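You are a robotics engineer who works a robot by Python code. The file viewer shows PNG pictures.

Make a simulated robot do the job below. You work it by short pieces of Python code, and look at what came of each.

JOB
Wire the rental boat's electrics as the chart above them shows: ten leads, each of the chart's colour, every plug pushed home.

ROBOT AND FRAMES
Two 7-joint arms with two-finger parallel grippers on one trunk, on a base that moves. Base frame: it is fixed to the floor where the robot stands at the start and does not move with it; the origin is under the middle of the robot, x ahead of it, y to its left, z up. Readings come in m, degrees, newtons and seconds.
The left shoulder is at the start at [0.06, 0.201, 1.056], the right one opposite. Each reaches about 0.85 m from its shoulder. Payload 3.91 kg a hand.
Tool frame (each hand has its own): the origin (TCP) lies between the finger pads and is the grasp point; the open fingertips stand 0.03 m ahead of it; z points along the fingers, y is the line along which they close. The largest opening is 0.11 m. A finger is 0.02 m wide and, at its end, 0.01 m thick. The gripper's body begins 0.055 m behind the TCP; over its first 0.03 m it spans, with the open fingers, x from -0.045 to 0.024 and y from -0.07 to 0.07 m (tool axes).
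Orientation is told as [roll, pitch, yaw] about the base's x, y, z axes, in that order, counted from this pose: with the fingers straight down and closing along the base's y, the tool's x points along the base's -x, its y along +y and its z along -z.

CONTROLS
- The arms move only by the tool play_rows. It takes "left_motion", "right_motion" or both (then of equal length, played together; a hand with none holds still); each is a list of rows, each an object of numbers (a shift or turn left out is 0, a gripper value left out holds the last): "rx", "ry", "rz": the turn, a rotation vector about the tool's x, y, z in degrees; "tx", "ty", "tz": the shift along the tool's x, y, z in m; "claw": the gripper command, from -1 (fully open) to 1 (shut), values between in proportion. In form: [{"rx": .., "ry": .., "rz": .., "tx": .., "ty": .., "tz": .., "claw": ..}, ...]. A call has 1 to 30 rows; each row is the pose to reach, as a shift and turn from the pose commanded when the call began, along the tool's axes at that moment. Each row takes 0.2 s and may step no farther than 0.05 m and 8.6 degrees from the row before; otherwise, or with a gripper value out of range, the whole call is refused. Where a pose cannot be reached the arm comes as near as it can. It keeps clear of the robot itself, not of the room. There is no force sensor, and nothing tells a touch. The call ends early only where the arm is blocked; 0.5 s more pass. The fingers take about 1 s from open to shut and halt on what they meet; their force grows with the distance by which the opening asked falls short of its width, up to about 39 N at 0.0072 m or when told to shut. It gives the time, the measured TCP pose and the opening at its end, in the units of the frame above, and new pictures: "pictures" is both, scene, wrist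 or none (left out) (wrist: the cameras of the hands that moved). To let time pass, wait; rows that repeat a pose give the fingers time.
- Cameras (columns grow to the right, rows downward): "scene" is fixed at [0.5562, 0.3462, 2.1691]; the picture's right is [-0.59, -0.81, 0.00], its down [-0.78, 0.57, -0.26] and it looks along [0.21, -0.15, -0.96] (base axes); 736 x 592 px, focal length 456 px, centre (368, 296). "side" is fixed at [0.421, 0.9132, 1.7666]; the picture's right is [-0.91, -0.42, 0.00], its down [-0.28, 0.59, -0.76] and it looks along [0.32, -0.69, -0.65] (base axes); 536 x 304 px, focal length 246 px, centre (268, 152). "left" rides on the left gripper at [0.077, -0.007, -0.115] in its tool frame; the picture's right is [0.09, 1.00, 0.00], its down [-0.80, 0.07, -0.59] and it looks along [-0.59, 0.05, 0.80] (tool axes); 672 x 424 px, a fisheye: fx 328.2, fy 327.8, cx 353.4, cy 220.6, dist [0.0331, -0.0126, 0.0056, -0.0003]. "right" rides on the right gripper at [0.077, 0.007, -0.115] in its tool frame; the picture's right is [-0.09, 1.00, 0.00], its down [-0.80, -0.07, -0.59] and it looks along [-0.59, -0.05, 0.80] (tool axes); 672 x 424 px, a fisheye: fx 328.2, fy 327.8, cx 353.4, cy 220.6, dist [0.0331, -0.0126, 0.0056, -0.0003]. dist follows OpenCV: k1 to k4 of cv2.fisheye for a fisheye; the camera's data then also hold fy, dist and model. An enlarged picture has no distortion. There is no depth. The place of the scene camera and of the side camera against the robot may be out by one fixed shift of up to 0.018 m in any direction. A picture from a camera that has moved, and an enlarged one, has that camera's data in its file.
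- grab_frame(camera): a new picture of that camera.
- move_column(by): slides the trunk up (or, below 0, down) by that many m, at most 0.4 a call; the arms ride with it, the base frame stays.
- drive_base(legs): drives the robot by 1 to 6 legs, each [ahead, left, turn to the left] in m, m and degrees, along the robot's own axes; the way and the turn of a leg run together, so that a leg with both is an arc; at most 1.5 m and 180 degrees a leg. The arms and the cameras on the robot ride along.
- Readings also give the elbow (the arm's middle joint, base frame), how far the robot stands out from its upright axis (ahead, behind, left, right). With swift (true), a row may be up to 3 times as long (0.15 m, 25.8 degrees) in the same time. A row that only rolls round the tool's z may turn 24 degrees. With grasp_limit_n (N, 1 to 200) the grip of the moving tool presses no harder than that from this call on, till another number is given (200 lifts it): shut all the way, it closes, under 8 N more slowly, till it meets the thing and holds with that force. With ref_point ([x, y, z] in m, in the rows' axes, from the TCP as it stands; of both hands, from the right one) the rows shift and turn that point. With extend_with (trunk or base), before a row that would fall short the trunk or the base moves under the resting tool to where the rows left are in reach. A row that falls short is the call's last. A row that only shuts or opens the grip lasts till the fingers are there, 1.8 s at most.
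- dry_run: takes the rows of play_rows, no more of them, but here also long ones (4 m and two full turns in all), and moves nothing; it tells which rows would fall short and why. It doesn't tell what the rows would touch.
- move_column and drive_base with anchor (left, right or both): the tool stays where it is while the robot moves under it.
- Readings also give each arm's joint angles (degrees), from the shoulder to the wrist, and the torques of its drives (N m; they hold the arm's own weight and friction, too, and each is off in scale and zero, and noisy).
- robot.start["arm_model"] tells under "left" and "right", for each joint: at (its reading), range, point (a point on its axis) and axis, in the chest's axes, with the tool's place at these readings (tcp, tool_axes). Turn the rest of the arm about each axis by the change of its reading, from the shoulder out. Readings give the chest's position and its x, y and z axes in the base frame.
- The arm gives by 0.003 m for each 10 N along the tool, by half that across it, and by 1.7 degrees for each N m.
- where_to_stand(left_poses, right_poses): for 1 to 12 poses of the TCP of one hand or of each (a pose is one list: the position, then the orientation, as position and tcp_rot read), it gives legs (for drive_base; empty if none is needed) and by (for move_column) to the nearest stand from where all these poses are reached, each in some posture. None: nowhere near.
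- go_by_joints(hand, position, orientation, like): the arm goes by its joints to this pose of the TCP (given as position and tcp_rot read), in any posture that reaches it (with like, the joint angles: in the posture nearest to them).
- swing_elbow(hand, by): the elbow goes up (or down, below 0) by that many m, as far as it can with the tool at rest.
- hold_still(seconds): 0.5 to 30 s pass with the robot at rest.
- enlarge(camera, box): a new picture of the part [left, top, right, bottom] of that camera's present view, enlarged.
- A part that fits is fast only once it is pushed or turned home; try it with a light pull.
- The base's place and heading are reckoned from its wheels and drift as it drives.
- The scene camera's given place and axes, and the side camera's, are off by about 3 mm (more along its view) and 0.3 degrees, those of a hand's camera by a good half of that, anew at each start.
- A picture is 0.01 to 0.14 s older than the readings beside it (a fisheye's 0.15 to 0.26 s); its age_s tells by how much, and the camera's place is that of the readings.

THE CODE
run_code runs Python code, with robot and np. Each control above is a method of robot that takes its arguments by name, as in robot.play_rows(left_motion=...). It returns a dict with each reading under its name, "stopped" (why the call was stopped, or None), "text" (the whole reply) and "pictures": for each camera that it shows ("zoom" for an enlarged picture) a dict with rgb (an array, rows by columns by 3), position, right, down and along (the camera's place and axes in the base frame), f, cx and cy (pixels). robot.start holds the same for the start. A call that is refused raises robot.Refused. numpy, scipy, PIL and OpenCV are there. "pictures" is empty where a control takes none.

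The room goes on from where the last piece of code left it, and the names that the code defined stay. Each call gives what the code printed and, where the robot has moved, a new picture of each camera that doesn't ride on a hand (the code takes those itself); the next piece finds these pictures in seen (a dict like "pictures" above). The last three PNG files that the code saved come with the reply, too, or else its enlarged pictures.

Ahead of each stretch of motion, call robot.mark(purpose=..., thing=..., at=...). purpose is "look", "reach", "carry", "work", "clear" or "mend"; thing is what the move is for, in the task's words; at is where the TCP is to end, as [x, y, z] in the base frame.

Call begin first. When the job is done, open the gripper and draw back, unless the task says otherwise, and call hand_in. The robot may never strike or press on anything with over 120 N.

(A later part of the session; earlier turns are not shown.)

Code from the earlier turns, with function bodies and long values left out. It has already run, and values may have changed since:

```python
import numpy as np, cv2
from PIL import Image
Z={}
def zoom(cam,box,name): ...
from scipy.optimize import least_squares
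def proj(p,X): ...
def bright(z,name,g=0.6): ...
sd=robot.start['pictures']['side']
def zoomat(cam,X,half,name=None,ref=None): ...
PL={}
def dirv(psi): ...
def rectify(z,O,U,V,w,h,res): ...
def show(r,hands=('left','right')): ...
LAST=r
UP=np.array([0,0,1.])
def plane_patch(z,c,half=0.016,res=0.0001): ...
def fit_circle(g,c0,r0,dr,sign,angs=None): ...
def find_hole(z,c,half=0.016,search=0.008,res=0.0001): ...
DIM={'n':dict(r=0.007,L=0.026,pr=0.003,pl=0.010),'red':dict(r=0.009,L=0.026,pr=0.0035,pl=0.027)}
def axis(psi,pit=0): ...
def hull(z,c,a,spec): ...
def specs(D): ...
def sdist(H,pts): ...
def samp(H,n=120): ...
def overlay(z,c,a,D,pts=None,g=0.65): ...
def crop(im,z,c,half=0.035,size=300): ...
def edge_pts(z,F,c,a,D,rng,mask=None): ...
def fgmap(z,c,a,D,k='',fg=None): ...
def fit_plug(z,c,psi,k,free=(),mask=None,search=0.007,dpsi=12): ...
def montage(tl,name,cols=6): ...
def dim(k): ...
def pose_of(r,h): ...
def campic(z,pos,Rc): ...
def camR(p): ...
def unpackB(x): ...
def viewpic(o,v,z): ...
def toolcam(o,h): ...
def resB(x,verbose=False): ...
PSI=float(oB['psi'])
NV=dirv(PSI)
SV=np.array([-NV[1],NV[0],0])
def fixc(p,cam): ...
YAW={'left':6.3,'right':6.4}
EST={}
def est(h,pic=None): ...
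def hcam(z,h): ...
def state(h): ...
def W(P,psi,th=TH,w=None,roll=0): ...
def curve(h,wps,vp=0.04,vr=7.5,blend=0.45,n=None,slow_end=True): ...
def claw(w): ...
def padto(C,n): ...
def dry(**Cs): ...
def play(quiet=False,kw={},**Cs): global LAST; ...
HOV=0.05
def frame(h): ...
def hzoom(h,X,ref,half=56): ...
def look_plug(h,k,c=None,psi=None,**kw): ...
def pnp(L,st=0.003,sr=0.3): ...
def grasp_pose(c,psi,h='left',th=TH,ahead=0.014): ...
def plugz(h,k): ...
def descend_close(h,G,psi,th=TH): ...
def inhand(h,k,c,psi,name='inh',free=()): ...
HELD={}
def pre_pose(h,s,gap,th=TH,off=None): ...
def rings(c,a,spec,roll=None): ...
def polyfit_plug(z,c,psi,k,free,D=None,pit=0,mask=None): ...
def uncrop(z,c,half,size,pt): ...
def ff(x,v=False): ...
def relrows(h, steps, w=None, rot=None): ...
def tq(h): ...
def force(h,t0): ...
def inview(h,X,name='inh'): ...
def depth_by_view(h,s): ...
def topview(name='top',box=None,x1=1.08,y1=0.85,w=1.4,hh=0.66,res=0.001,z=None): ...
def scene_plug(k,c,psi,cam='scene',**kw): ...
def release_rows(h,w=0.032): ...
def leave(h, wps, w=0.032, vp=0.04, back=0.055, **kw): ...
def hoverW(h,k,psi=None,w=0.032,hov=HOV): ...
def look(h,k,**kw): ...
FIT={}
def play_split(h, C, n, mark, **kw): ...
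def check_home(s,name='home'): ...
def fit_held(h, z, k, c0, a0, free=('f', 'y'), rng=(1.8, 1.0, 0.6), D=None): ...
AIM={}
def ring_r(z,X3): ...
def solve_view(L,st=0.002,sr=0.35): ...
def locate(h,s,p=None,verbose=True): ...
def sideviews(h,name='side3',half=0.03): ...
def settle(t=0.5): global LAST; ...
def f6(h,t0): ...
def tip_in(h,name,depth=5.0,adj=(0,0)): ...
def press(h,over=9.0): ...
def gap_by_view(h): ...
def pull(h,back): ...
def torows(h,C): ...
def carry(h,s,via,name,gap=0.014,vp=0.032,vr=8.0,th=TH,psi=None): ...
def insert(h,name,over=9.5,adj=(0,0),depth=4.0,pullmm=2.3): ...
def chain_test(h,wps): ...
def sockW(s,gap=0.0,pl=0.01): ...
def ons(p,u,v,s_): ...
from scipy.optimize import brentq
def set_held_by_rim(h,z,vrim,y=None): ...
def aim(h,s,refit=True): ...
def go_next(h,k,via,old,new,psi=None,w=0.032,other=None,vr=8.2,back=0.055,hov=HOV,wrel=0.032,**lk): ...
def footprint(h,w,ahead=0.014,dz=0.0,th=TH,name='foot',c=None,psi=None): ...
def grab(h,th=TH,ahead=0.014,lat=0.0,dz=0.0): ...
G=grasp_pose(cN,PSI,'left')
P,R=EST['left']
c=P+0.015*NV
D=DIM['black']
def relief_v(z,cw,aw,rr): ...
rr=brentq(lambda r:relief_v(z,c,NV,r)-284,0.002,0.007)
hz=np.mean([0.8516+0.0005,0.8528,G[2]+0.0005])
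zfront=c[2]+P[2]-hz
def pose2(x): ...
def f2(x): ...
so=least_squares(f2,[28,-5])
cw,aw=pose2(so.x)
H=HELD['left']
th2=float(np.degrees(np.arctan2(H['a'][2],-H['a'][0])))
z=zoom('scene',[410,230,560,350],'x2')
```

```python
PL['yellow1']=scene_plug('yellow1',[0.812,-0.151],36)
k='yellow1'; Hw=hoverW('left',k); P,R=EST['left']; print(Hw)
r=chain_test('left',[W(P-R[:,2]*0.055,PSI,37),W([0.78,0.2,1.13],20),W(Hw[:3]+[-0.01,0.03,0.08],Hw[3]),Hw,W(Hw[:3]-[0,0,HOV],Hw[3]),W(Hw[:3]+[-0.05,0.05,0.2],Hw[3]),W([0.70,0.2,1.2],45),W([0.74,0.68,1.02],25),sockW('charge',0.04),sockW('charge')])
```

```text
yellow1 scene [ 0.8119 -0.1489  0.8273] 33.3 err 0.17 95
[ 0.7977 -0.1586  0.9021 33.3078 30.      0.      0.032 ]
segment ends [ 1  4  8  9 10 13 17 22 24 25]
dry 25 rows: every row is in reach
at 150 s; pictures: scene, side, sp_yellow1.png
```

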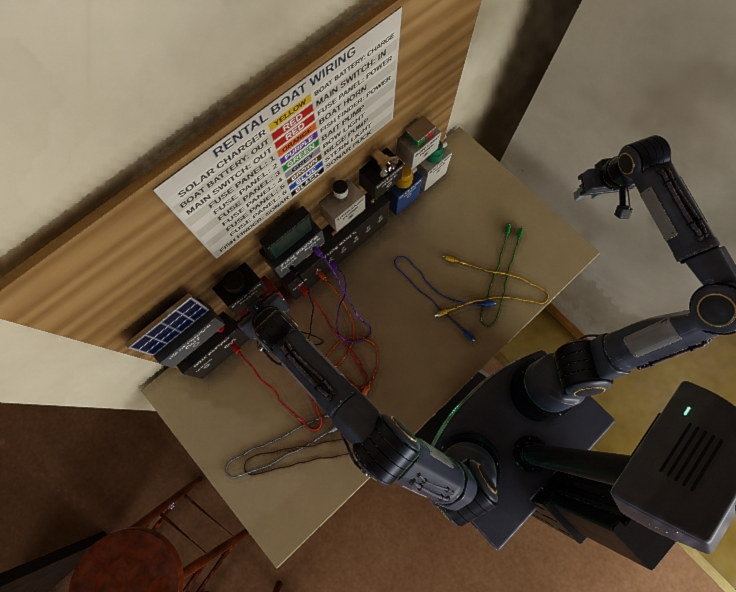

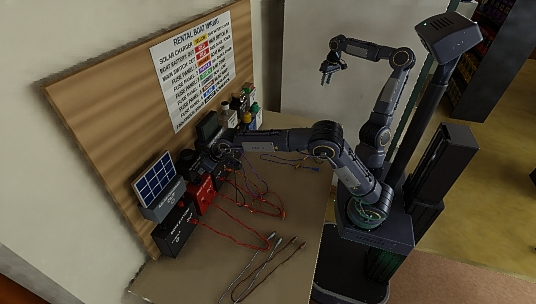

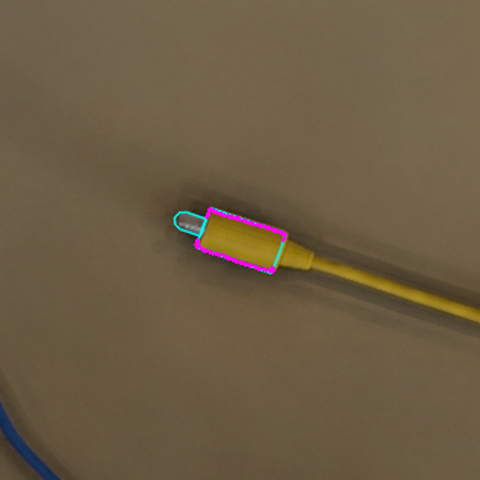

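```python
f=go_next('left','yellow1',lambda Hw:[W([0.79,0.30,1.14],12),W([0.78,-0.06,1.06],28),W(Hw[:3]+[-0.003,0.008,0.05],Hw[3])],'black lead, second plug','yellow lead, first plug')
check_home('puck'); print(LAST['left_elbow'],LAST['right_elbow'])
topview(box=[170,200,620,560]);
```

```text
dry 20 rows: every row is in reach
left 20 rows; at [ 0.7969 -0.1591  0.9007] [33.2 30.2  0.4] off mm [-0.8 -0.5 -1.4] grip 0.0325 q [-62.5, 87.5, -22.2, 39.2, -19.7, 69.2, 90.1]
yellow1 at [ 0.8076 -0.1518  0.8282] psi 34.8 moved mm [-1.8 -0.9  0. ] err 0.08 97 pit 0.0 {'r': 6.9, 'L': 26.0, 'pr': 3.0, 'pl': 10.0}
[0.5029, -0.0036, 1.1738] [0.3462, -0.2981, 1.3574]
at 156 s; pictures: scene, side, look.png, home.png, top.png
```

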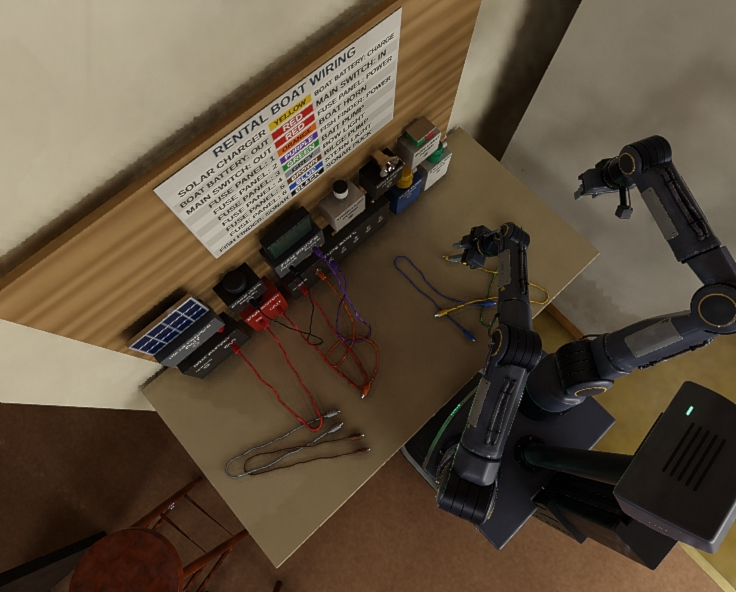

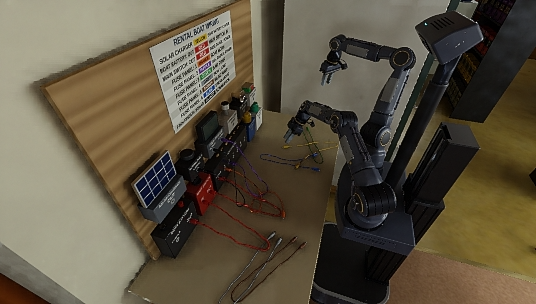

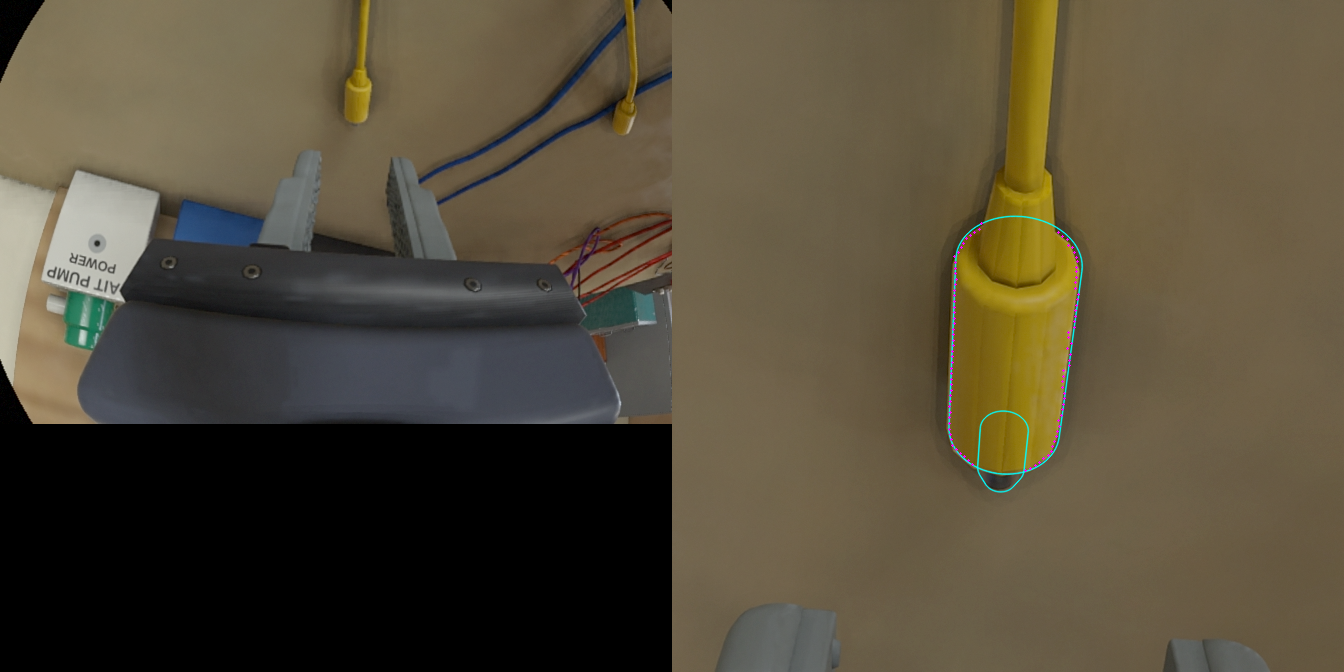

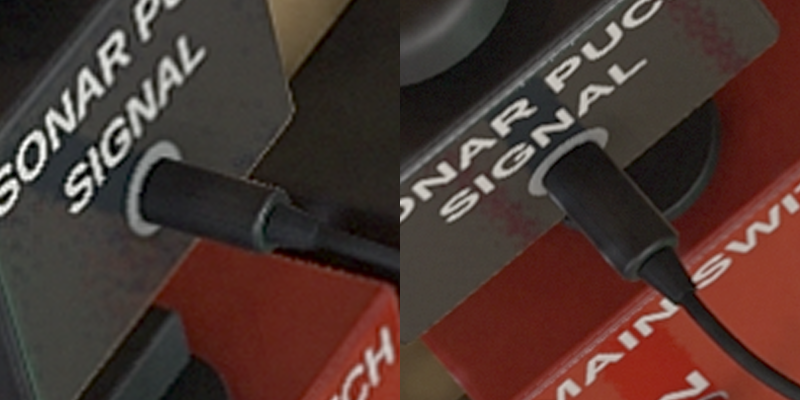

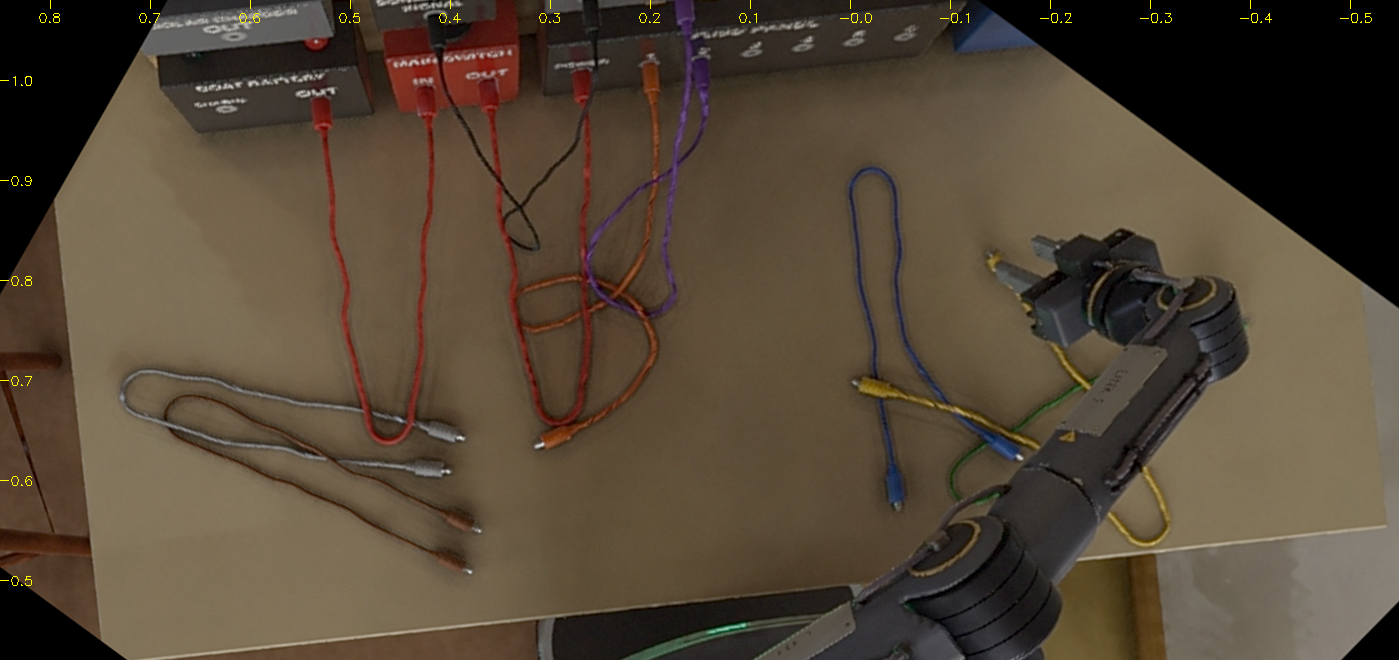

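```python
g=grab('left')
P,R=EST['left']; Q=pre_pose('left','charge',0.014)
C=curve('left',[W(P+[-0.04,0.01,0.2],YAW['left']),W([0.70,0.0,1.27],35),W([0.70,0.30,1.30],30)],vp=0.032,slow_end=False)
if 'every row' in dry(left=C)['text'] and 0.011<LAST['left_grip_width']<0.0135:
    robot.mark(purpose='carry',thing='yellow lead, first plug to BOAT BATTERY: CHARGE',at=[float(v) for v in Q]); play(left=C)
    topview(box=[170,200,620,560]); z=zoom('side',[220,110,360,260],'x2'); Image.fromarray(cv2.resize(((z['rgb']/255.)**0.6*255).astype(np.uint8),None,fx=2,fy=2,interpolation=cv2.INTER_CUBIC)).save('sb.png')
```

```text
left 6 rows; at [ 0.7987 -0.1586  0.8533] [34.8 30.  -0.5] off mm [2.6 1.2 1.2] grip 0.0123 q [-61.6, 92.0, -22.5, 38.7, -19.4, 65.4, 93.5]
held yellow1 fwd/y/up mm [ 12.96   0.27 -24.6 ] err 0.32 | by size: dfwd,dy,dup [ 4.23  0.18 -2.58] 0.13
dry 25 rows: every row is in reach
left 25 rows; at [0.6974 0.3022 1.2989] [30.6 29.8 -0.1] off mm [-2.6  2.2 -1.1] grip 0.0123 q [-61.5, 5.9, -33.8, 77.1, -36.9, 86.3, 45.9]
at 164 s; pictures: scene, side, top.png, x2.png, sb.png
```

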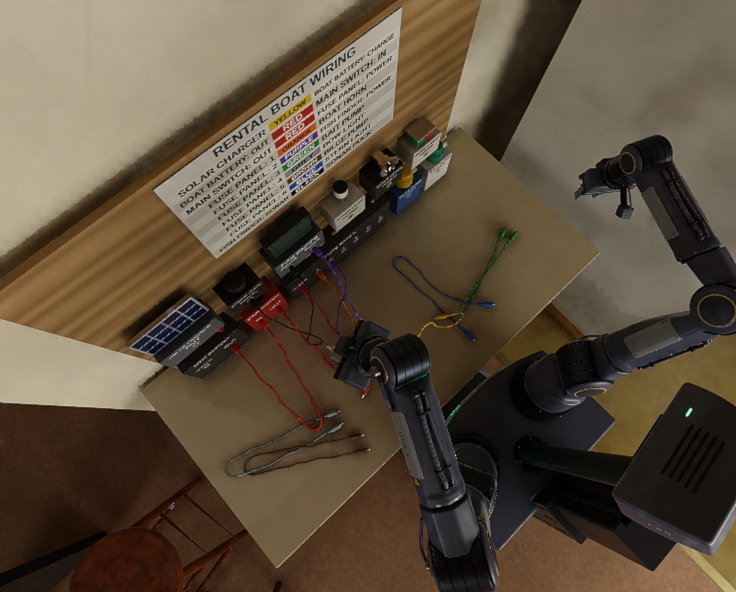

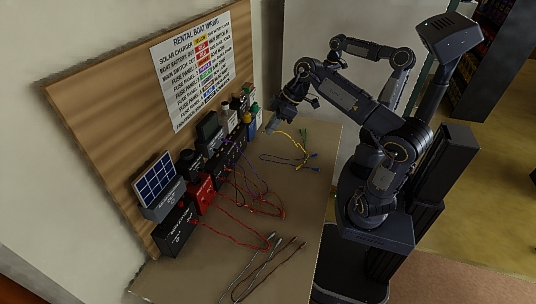

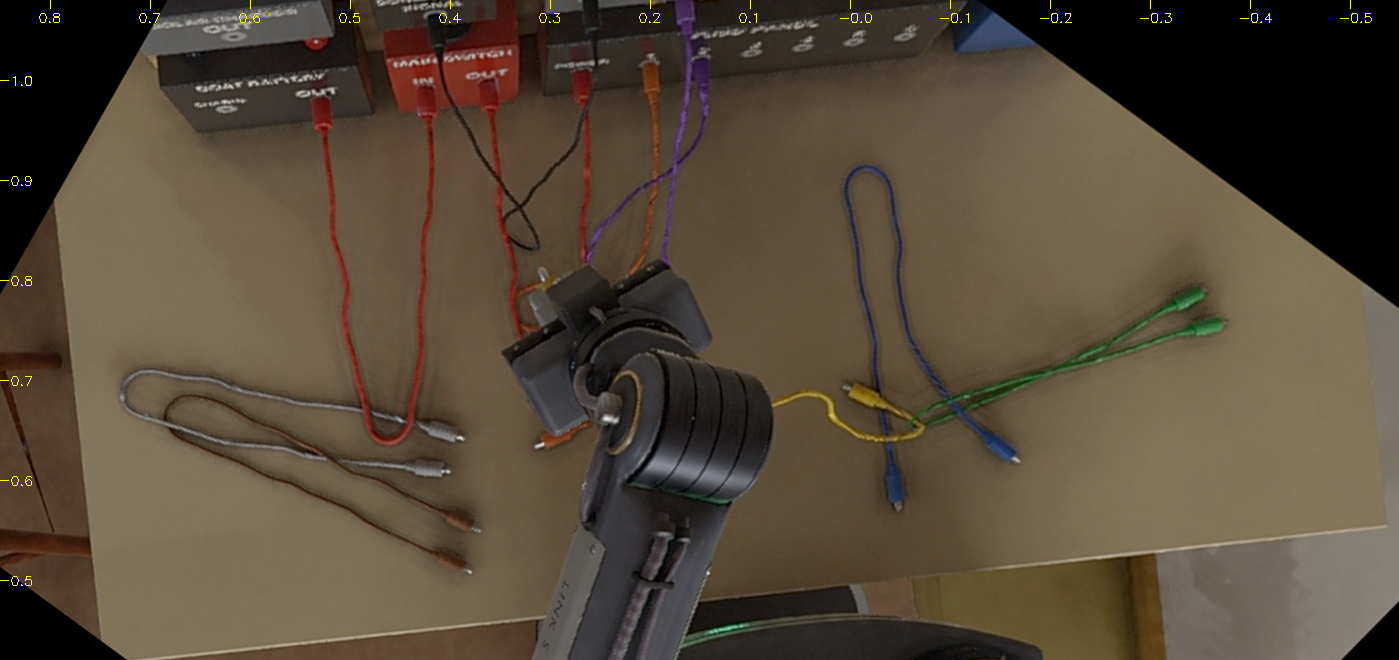

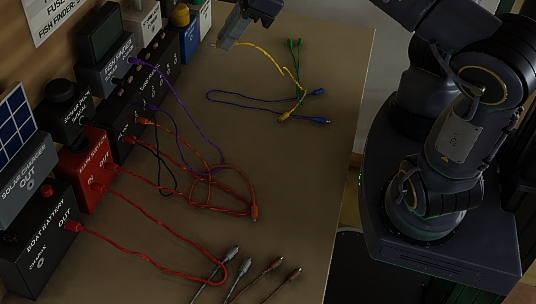

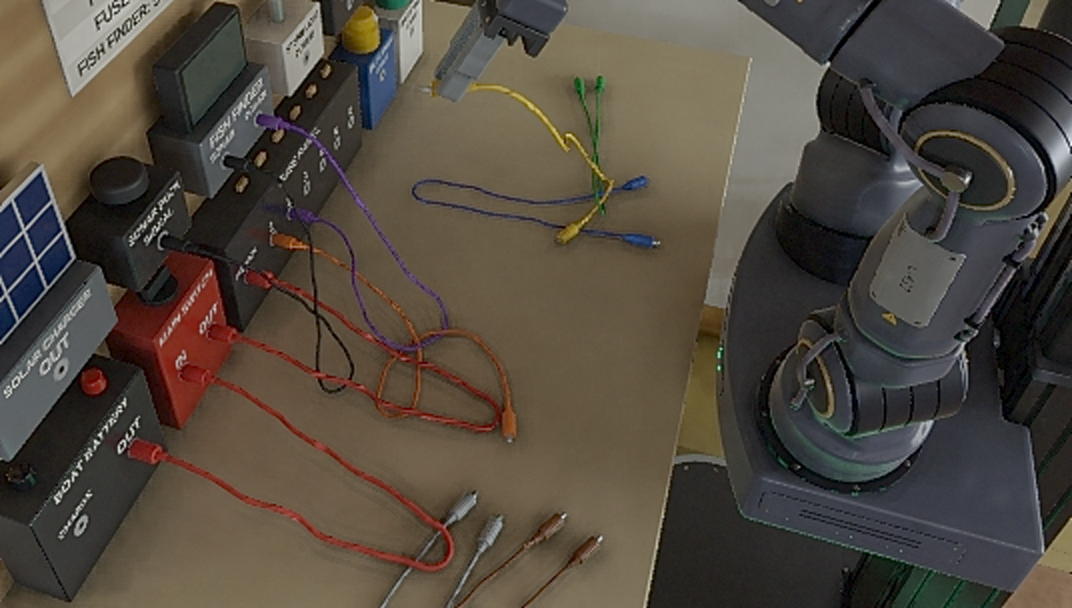

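```python
z=zoom('scene',[405,270,528,369],'x2'); bright(z,'x2',0.55)
z=zoom('side',[262,135,351,185],'x3'); Image.fromarray(cv2.resize(((z['rgb']/255.)**0.55*255).astype(np.uint8),None,fx=1.6,fy=1.6,interpolation=cv2.INTER_CUBIC)).save('sb.png')
```

```text
at 164 s; pictures: x2.png, x3.png, sb.png
```

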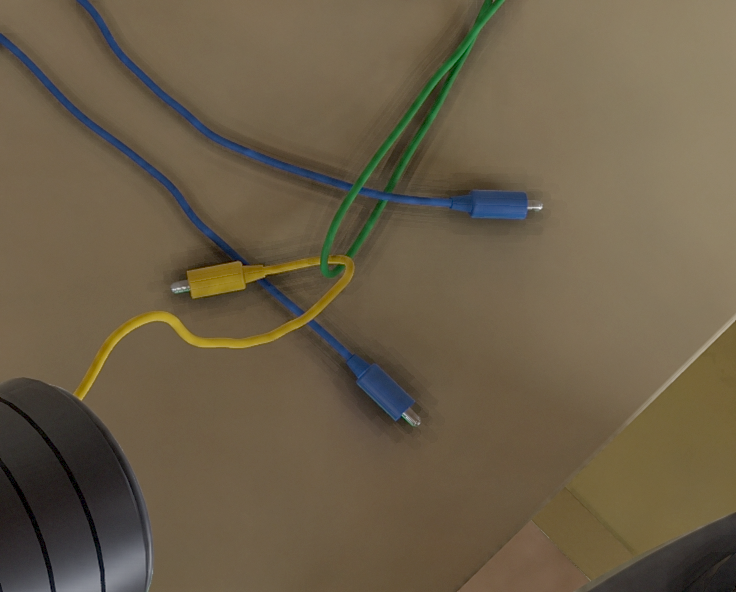

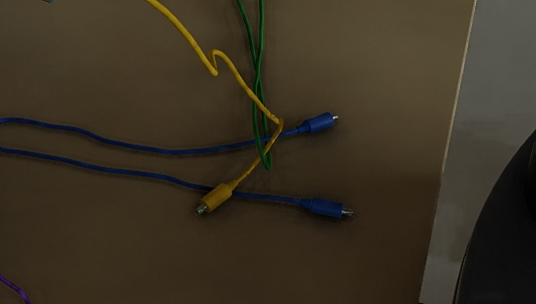

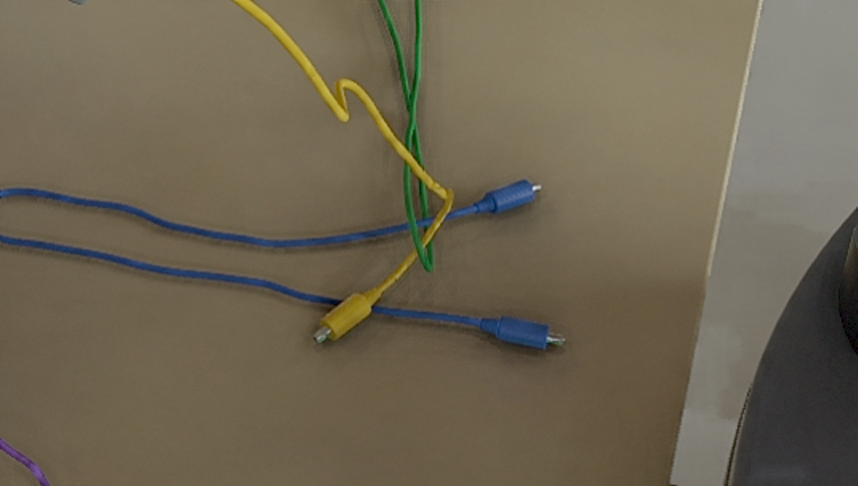

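```python
C=curve('left',[W([0.705,0.39,1.355],30),W([0.71,0.50,1.35],30)],vp=0.025,slow_end=False)
if 'every row' in dry(left=C)['text']:
    play(left=C)
    topview(box=[170,200,620,560]); z=zoom('side',[220,110,360,260],'x2'); Image.fromarray(cv2.resize(((z['rgb']/255.)**0.6*255).astype(np.uint8),None,fx=2,fy=2,interpolation=cv2.INTER_CUBIC)).save('sb.png')
```

```text
dry 10 rows: every row is in reach
left 10 rows; at [0.7117 0.4978 1.3515] [29.9 30.1  0. ] off mm [ 1.7 -2.2  1.5] grip 0.0123 q [-34.1, 12.4, -46.4, 49.2, -15.2, 87.6, 5.5]
at 168 s; pictures: scene, side, top.png, x2.png, sb.png
```

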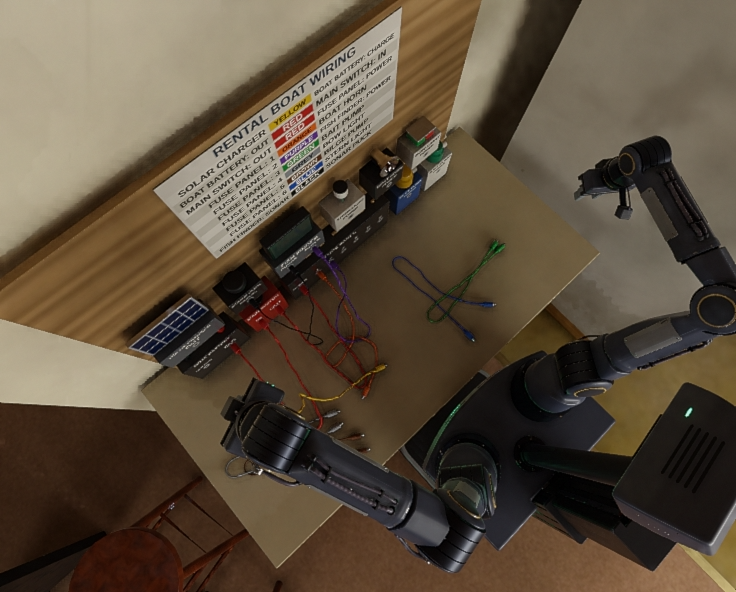

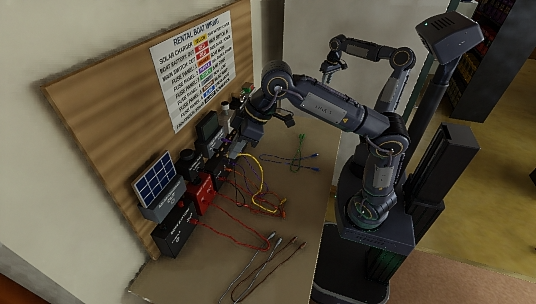

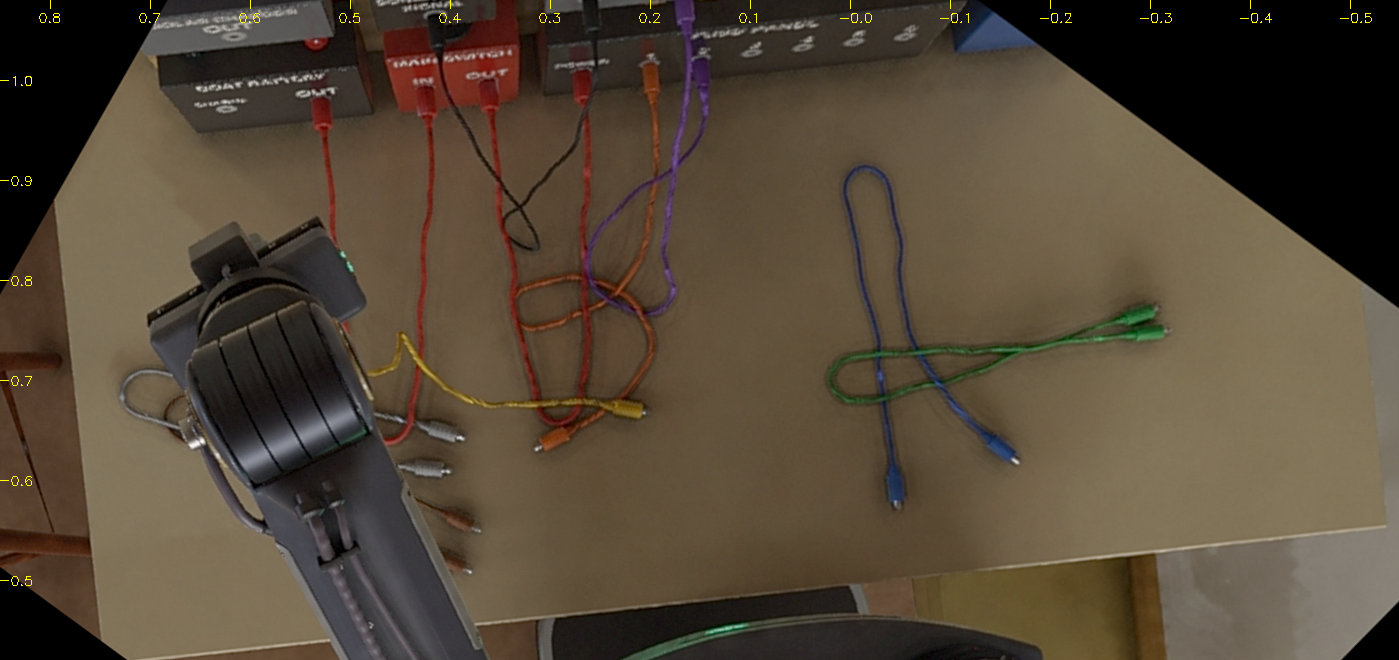

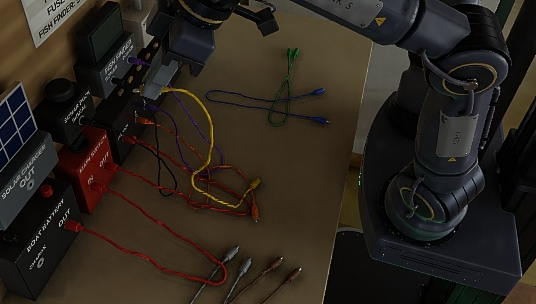

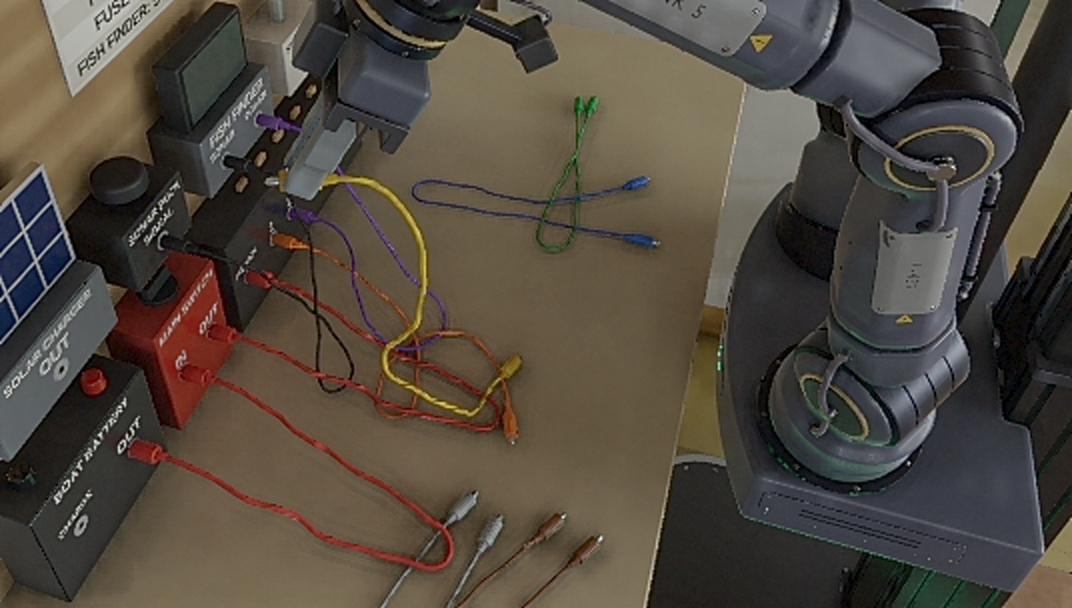

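```python
carry('left','charge',lambda P,Q:[W([0.75,0.63,1.12],20),W(Q-0.06*NV+[0,0.01,0.02],PSI+3)],'yellow lead, first plug to BOAT BATTERY: CHARGE',vp=0.035)
sideviews('left'); topview(box=[170,200,620,560]);
```

```text
dry 17 rows: every row is in reach
left 17 rows; at [0.8988 0.6016 0.9142] [ 5.6 29.8  0.3] off mm [-0.1 -0.9 -1.2] grip 0.0123 q [15.7, 54.6, -25.5, 51.7, 25.7, 42.2, -44.5]
socket charge seen True n 1 offset (n,s,z) [-2.2 -2.5  1.8] rot [0.01 0.08 0.05] res 0.0 sd [1.9 1.  1.3]
slip fwd,y [ 0.04 -0.18] err 0.21
socket - tip (n,s,z) mm [16.5  0.3  2.1] axis yaw -0.4 pitch -0.2
at 172 s; pictures: scene, side, pre.png, side3.png, top.png
```

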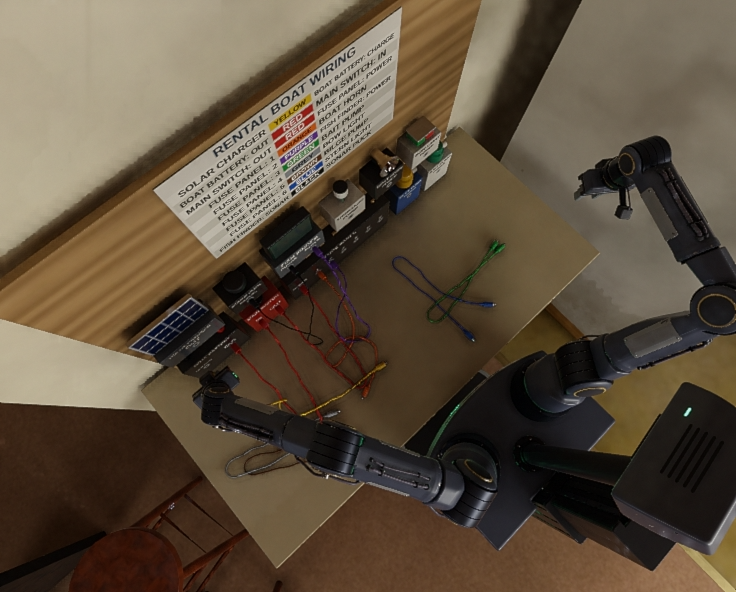

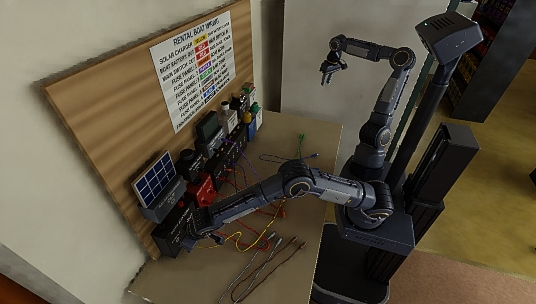

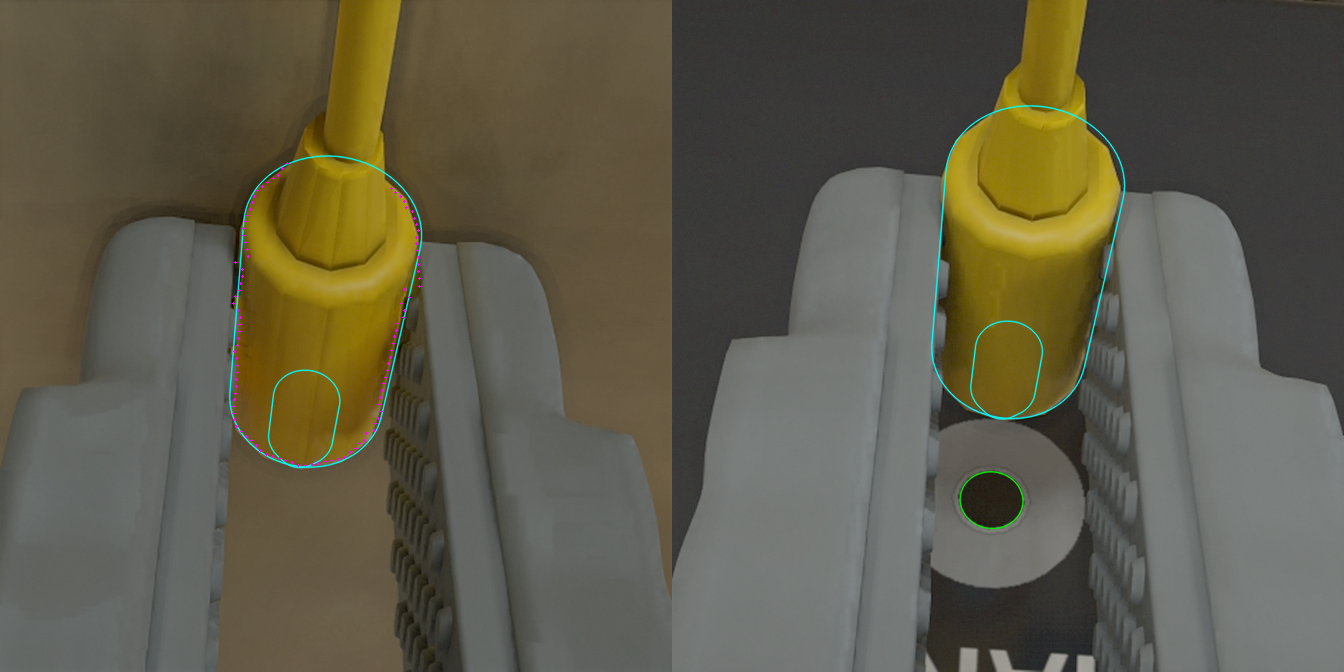

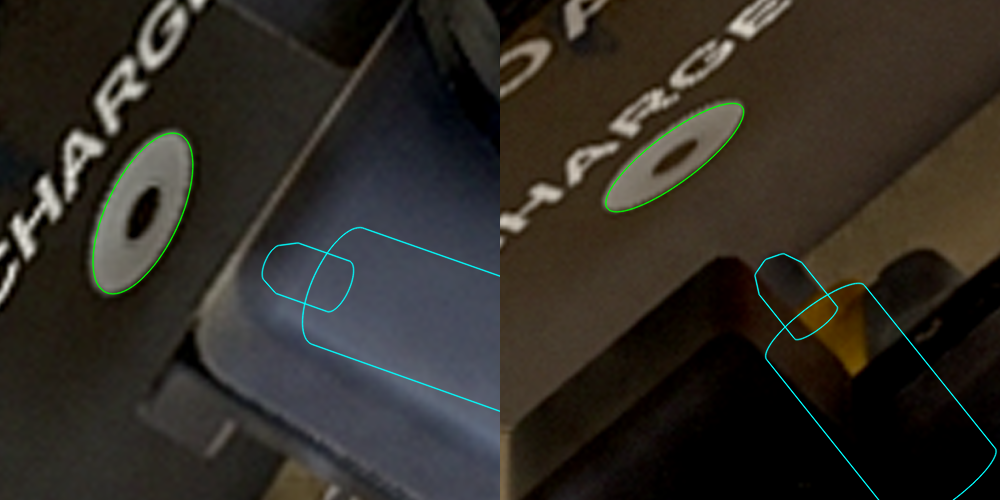

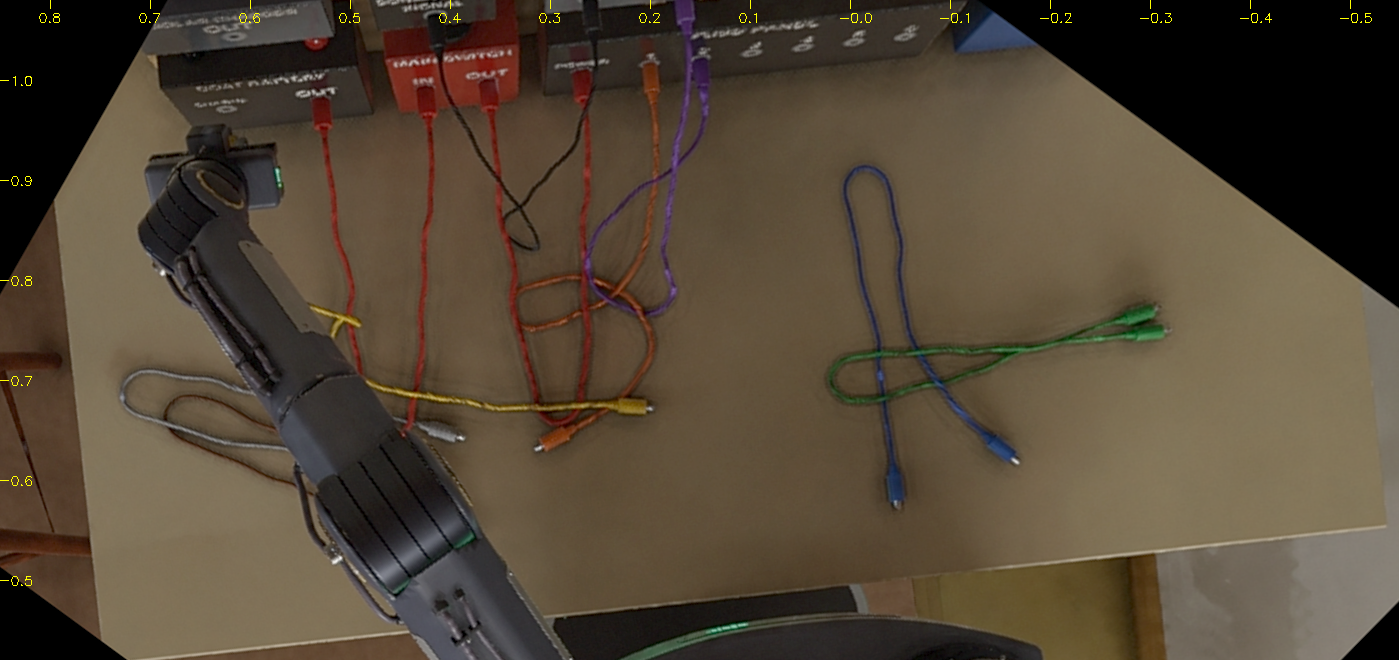

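```python
def ring_check(h):
    A=AIM[h]; z=Z['pre']; Xs=A['Xs']; t=plane_patch(z,Xs); g=t.astype(float).mean(-1)
    inner=np.median(g[160-80:160-50,150:170]); outer=np.median(g[160-125:160-104,150:170]); angs=np.r_[np.arange(215,330,4),np.arange(50,130,4)]
    f,e=fit_circle(g,(160,160),95,10,-1 if inner>outer else 1,angs); dist=np.linalg.norm(Xs-z['position']); dd=dist*(9.51/(f[2]*0.1)-1); u=(Xs-z['position'])/dist
    print('ring r',round(f[2]*0.1,3),'centre',((f[:2]-160)*0.1).round(2),'e',round(e,2),'-> socket shift (n,s,z) mm',(np.array([NV,SV,UP])@u*dd*1000).round(1))
ring_check('left')
```

```text
ring r 9.498 centre [ 0.04 -0.21] e 0.28 -> socket shift (n,s,z) mm [ 0.2  0.  -0.1]
at 172 s; pictures: none, as the robot has not moved
```

```python
insert('left','yellow lead, first plug into BOAT BATTERY: CHARGE',pullmm=2.6,adj=(0.1,0.0))
PL['yellow2']=scene_plug('yellow2',[0.675,0.217],-92,free=('pit',))
z=fixc(zoomat('side',np.array([0.675,0.24,0.83]),44,None,fixc(sd,'side')),'side'); Z['sb']=z
Image.fromarray(cv2.resize(((z['rgb']/255.)**0.55*255).astype(np.uint8),None,fx=2,fy=2,interpolation=cv2.INTER_CUBIC)).save('sb.png')
```

```text
tip in: moved [20.1  2.7  2.4] of 20.5 force [ 5.9  3.6 -0.9] dtau [ 0.66 -0.61  0.01 -1.48  0.14 -1.3   0.03]
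press: force [24.1  7.3  3.2] dtau [-3.91 -4.9   1.66 -7.49  1.33 -4.93  0.06] tilt 28.2
pull: force [-3.4  0.7  2.9] dtau [ 1.18 -2.16 -0.2  -0.06 -0.1  -0.16 -0.03] tilt 29.8
socket charge seen False n 0 offset (n,s,z) [-2.7 -1.7  0.9] rot [0. 0. 0.] res None sd None
face - socket (n,s,z) mm [0.5 0.4 0.1] slip [-0.1 -0.2]
yellow2 scene [0.6731 0.2179 0.8273] -90.6 err 0.3 95
at 175 s; pictures: scene, side, seat.png, sp_yellow2.png, sb.png
```

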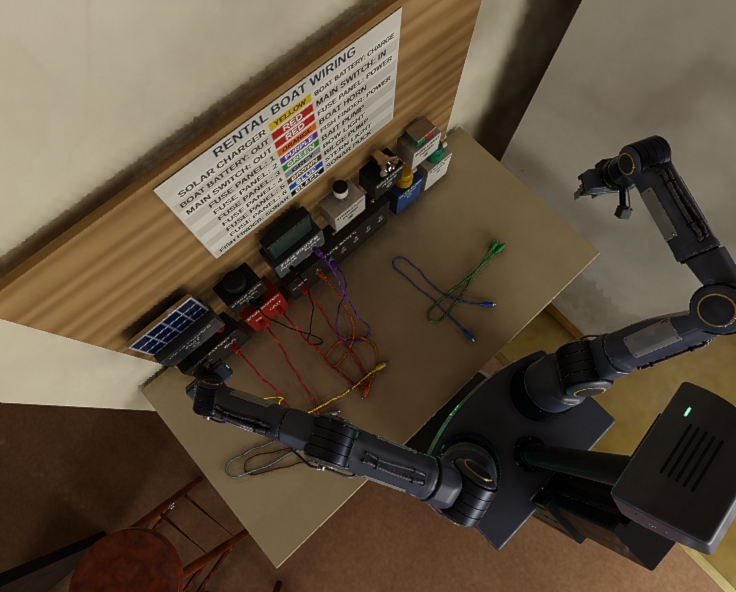

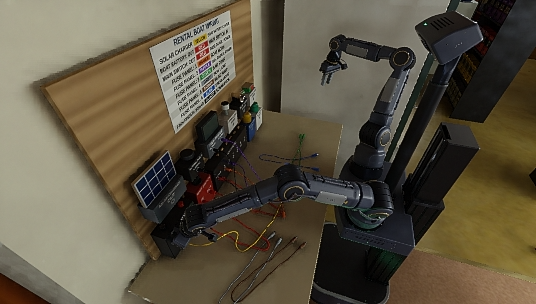

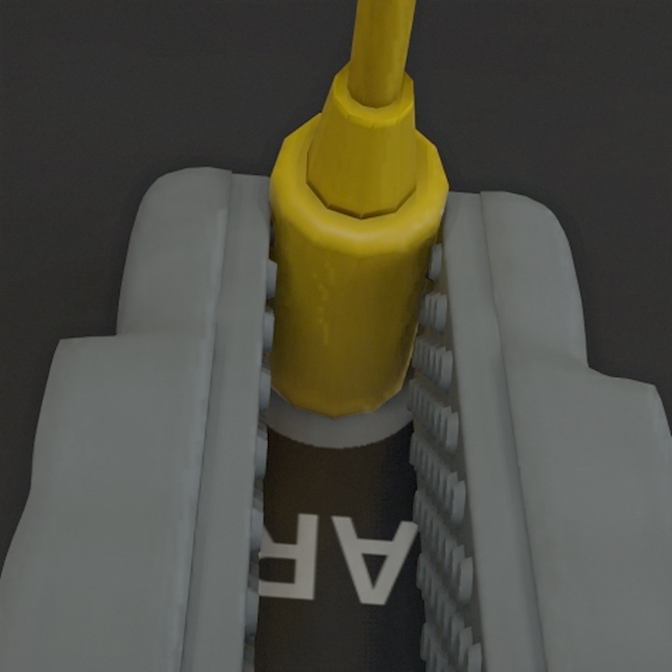

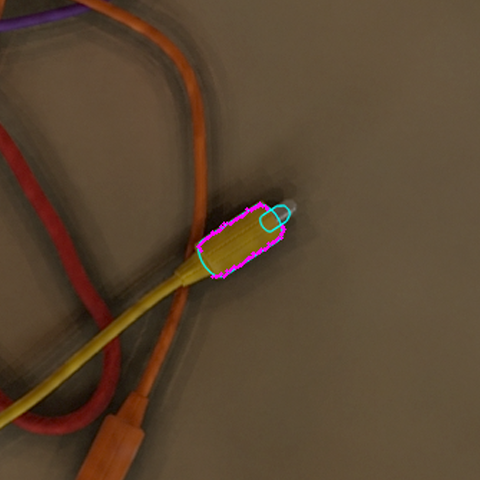

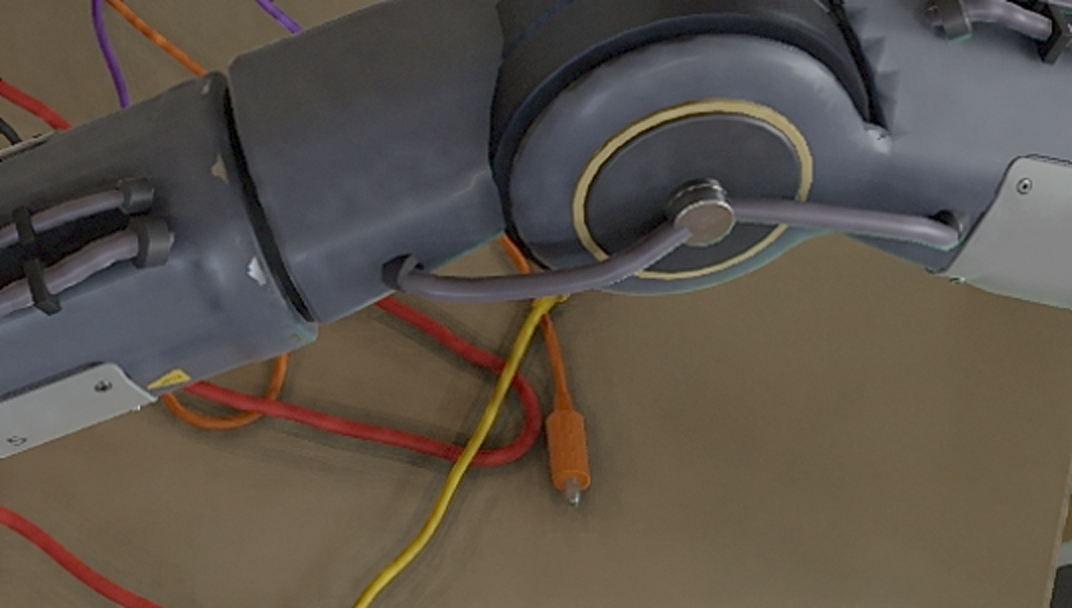

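```python
def more_pull(h,mm=1.5):
    play(quiet=True,**{h:relrows(h,[(-mm*0.7,0,0),(-mm,0,0)])}); dt=tq(h)-AIM[h]['t0']; print('pull: force',force(h,AIM[h]['t0']).round(1),'dtau',dt.round(2)); return dt
dt=more_pull('left')
if dt[5]>0.3:
    c_,ps_=PL['yellow2']; Hw=hoverW('left','yellow2'); 
    f=go_next('left','yellow2',lambda Hw:[W([0.79,0.52,1.02],-25),W(Hw[:3]+[0.01,0.03,0.07],Hw[3]+8)],'yellow lead, first plug','yellow lead, second plug',w=0.026,free=('pit',))
    check_home('charge'); footprint('left',0.026)
```

```text
pull: force [-8.2  0.   3.5] dtau [ 1.84 -2.09 -1.29  0.89 -0.48  0.62 -0.03]
dry 16 rows: every row is in reach
left 16 rows; at [0.6724 0.2305 0.9026] [-90.3  29.7   0. ] off mm [1.7 0.6 0.5] grip 0.0261 q [4.4, 32.2, 0.1, 112.2, 14.1, 40.5, -111.6]
yellow2 at [0.6707 0.2166 0.8282] psi -93.0 moved mm [0.1 0.7 0. ] err 0.27 98 pit -5.0 {'r': 6.9, 'L': 26.0, 'pr': 3.0, 'pl': 10.0}
at 182 s; pictures: scene, side, look.png, home.png, foot.png
```

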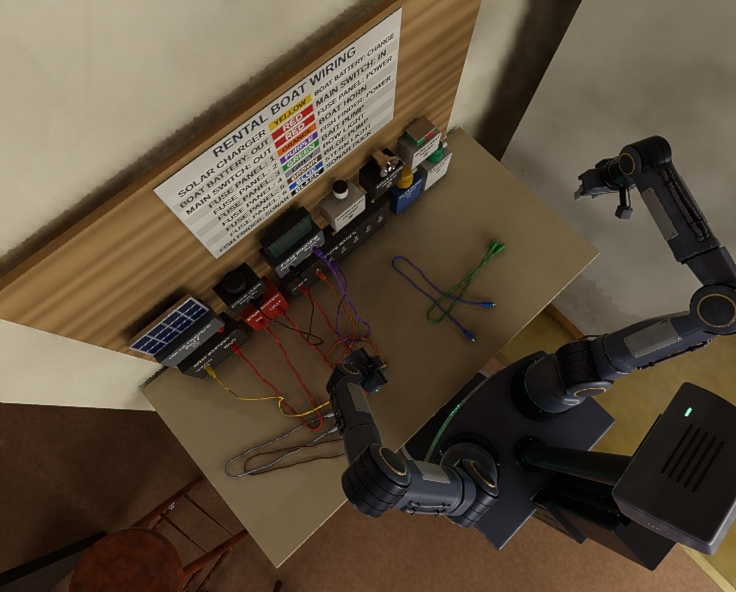

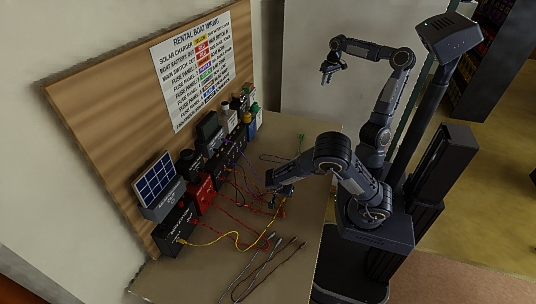

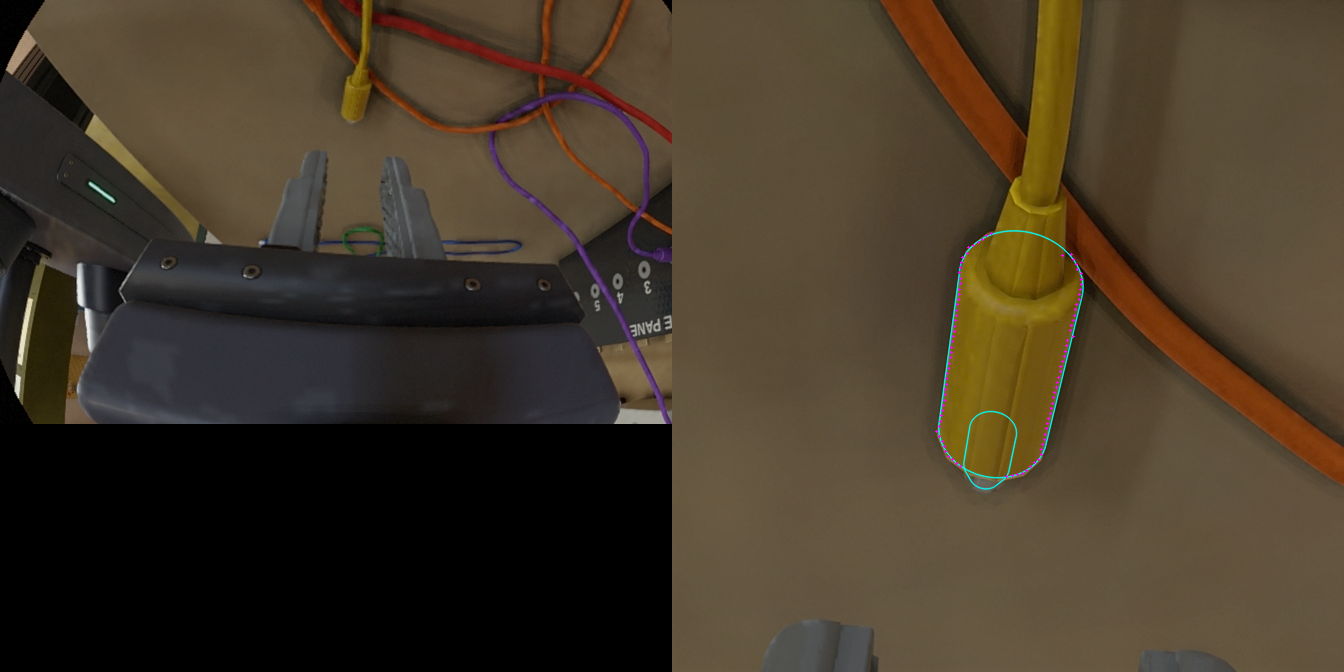

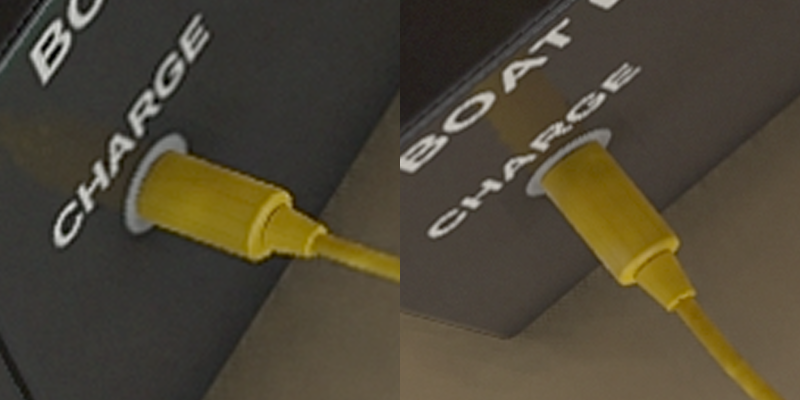

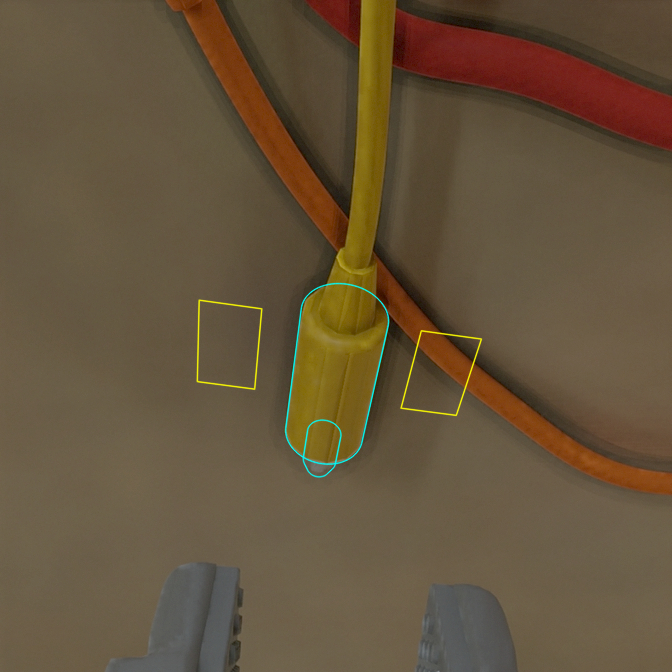

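```python
f=FIT['left']; f['pit']=-4.0; f['psi']=-92.0; f['c'][2]+=0.0009; f['c']-=0.0009*dirv(-92)
g=grab('left',lat=-0.002,dz=0.0024,ahead=0.0142)
z=HELD['left']['z']; Image.fromarray(np.hstack([((z['rgb']/255.)**0.6*255).astype(np.uint8),HELD['left']['im']])).save('held.png')
```

```text
left 6 rows; at [0.6695 0.2313 0.8556] [-92.3  30.2   0.1] off mm [ 0.3 -0.5  1.1] grip 0.0123 q [8.6, 39.4, 1.7, 111.8, 14.2, 35.1, -117.3]
held yellow2 fwd/y/up mm [ 16.05   0.01 -24.52] err 0.14 | by size: dfwd,dy,dup [ 1.56  0.1  -0.84] 0.13
at 184 s; pictures: scene, side, held.png
```

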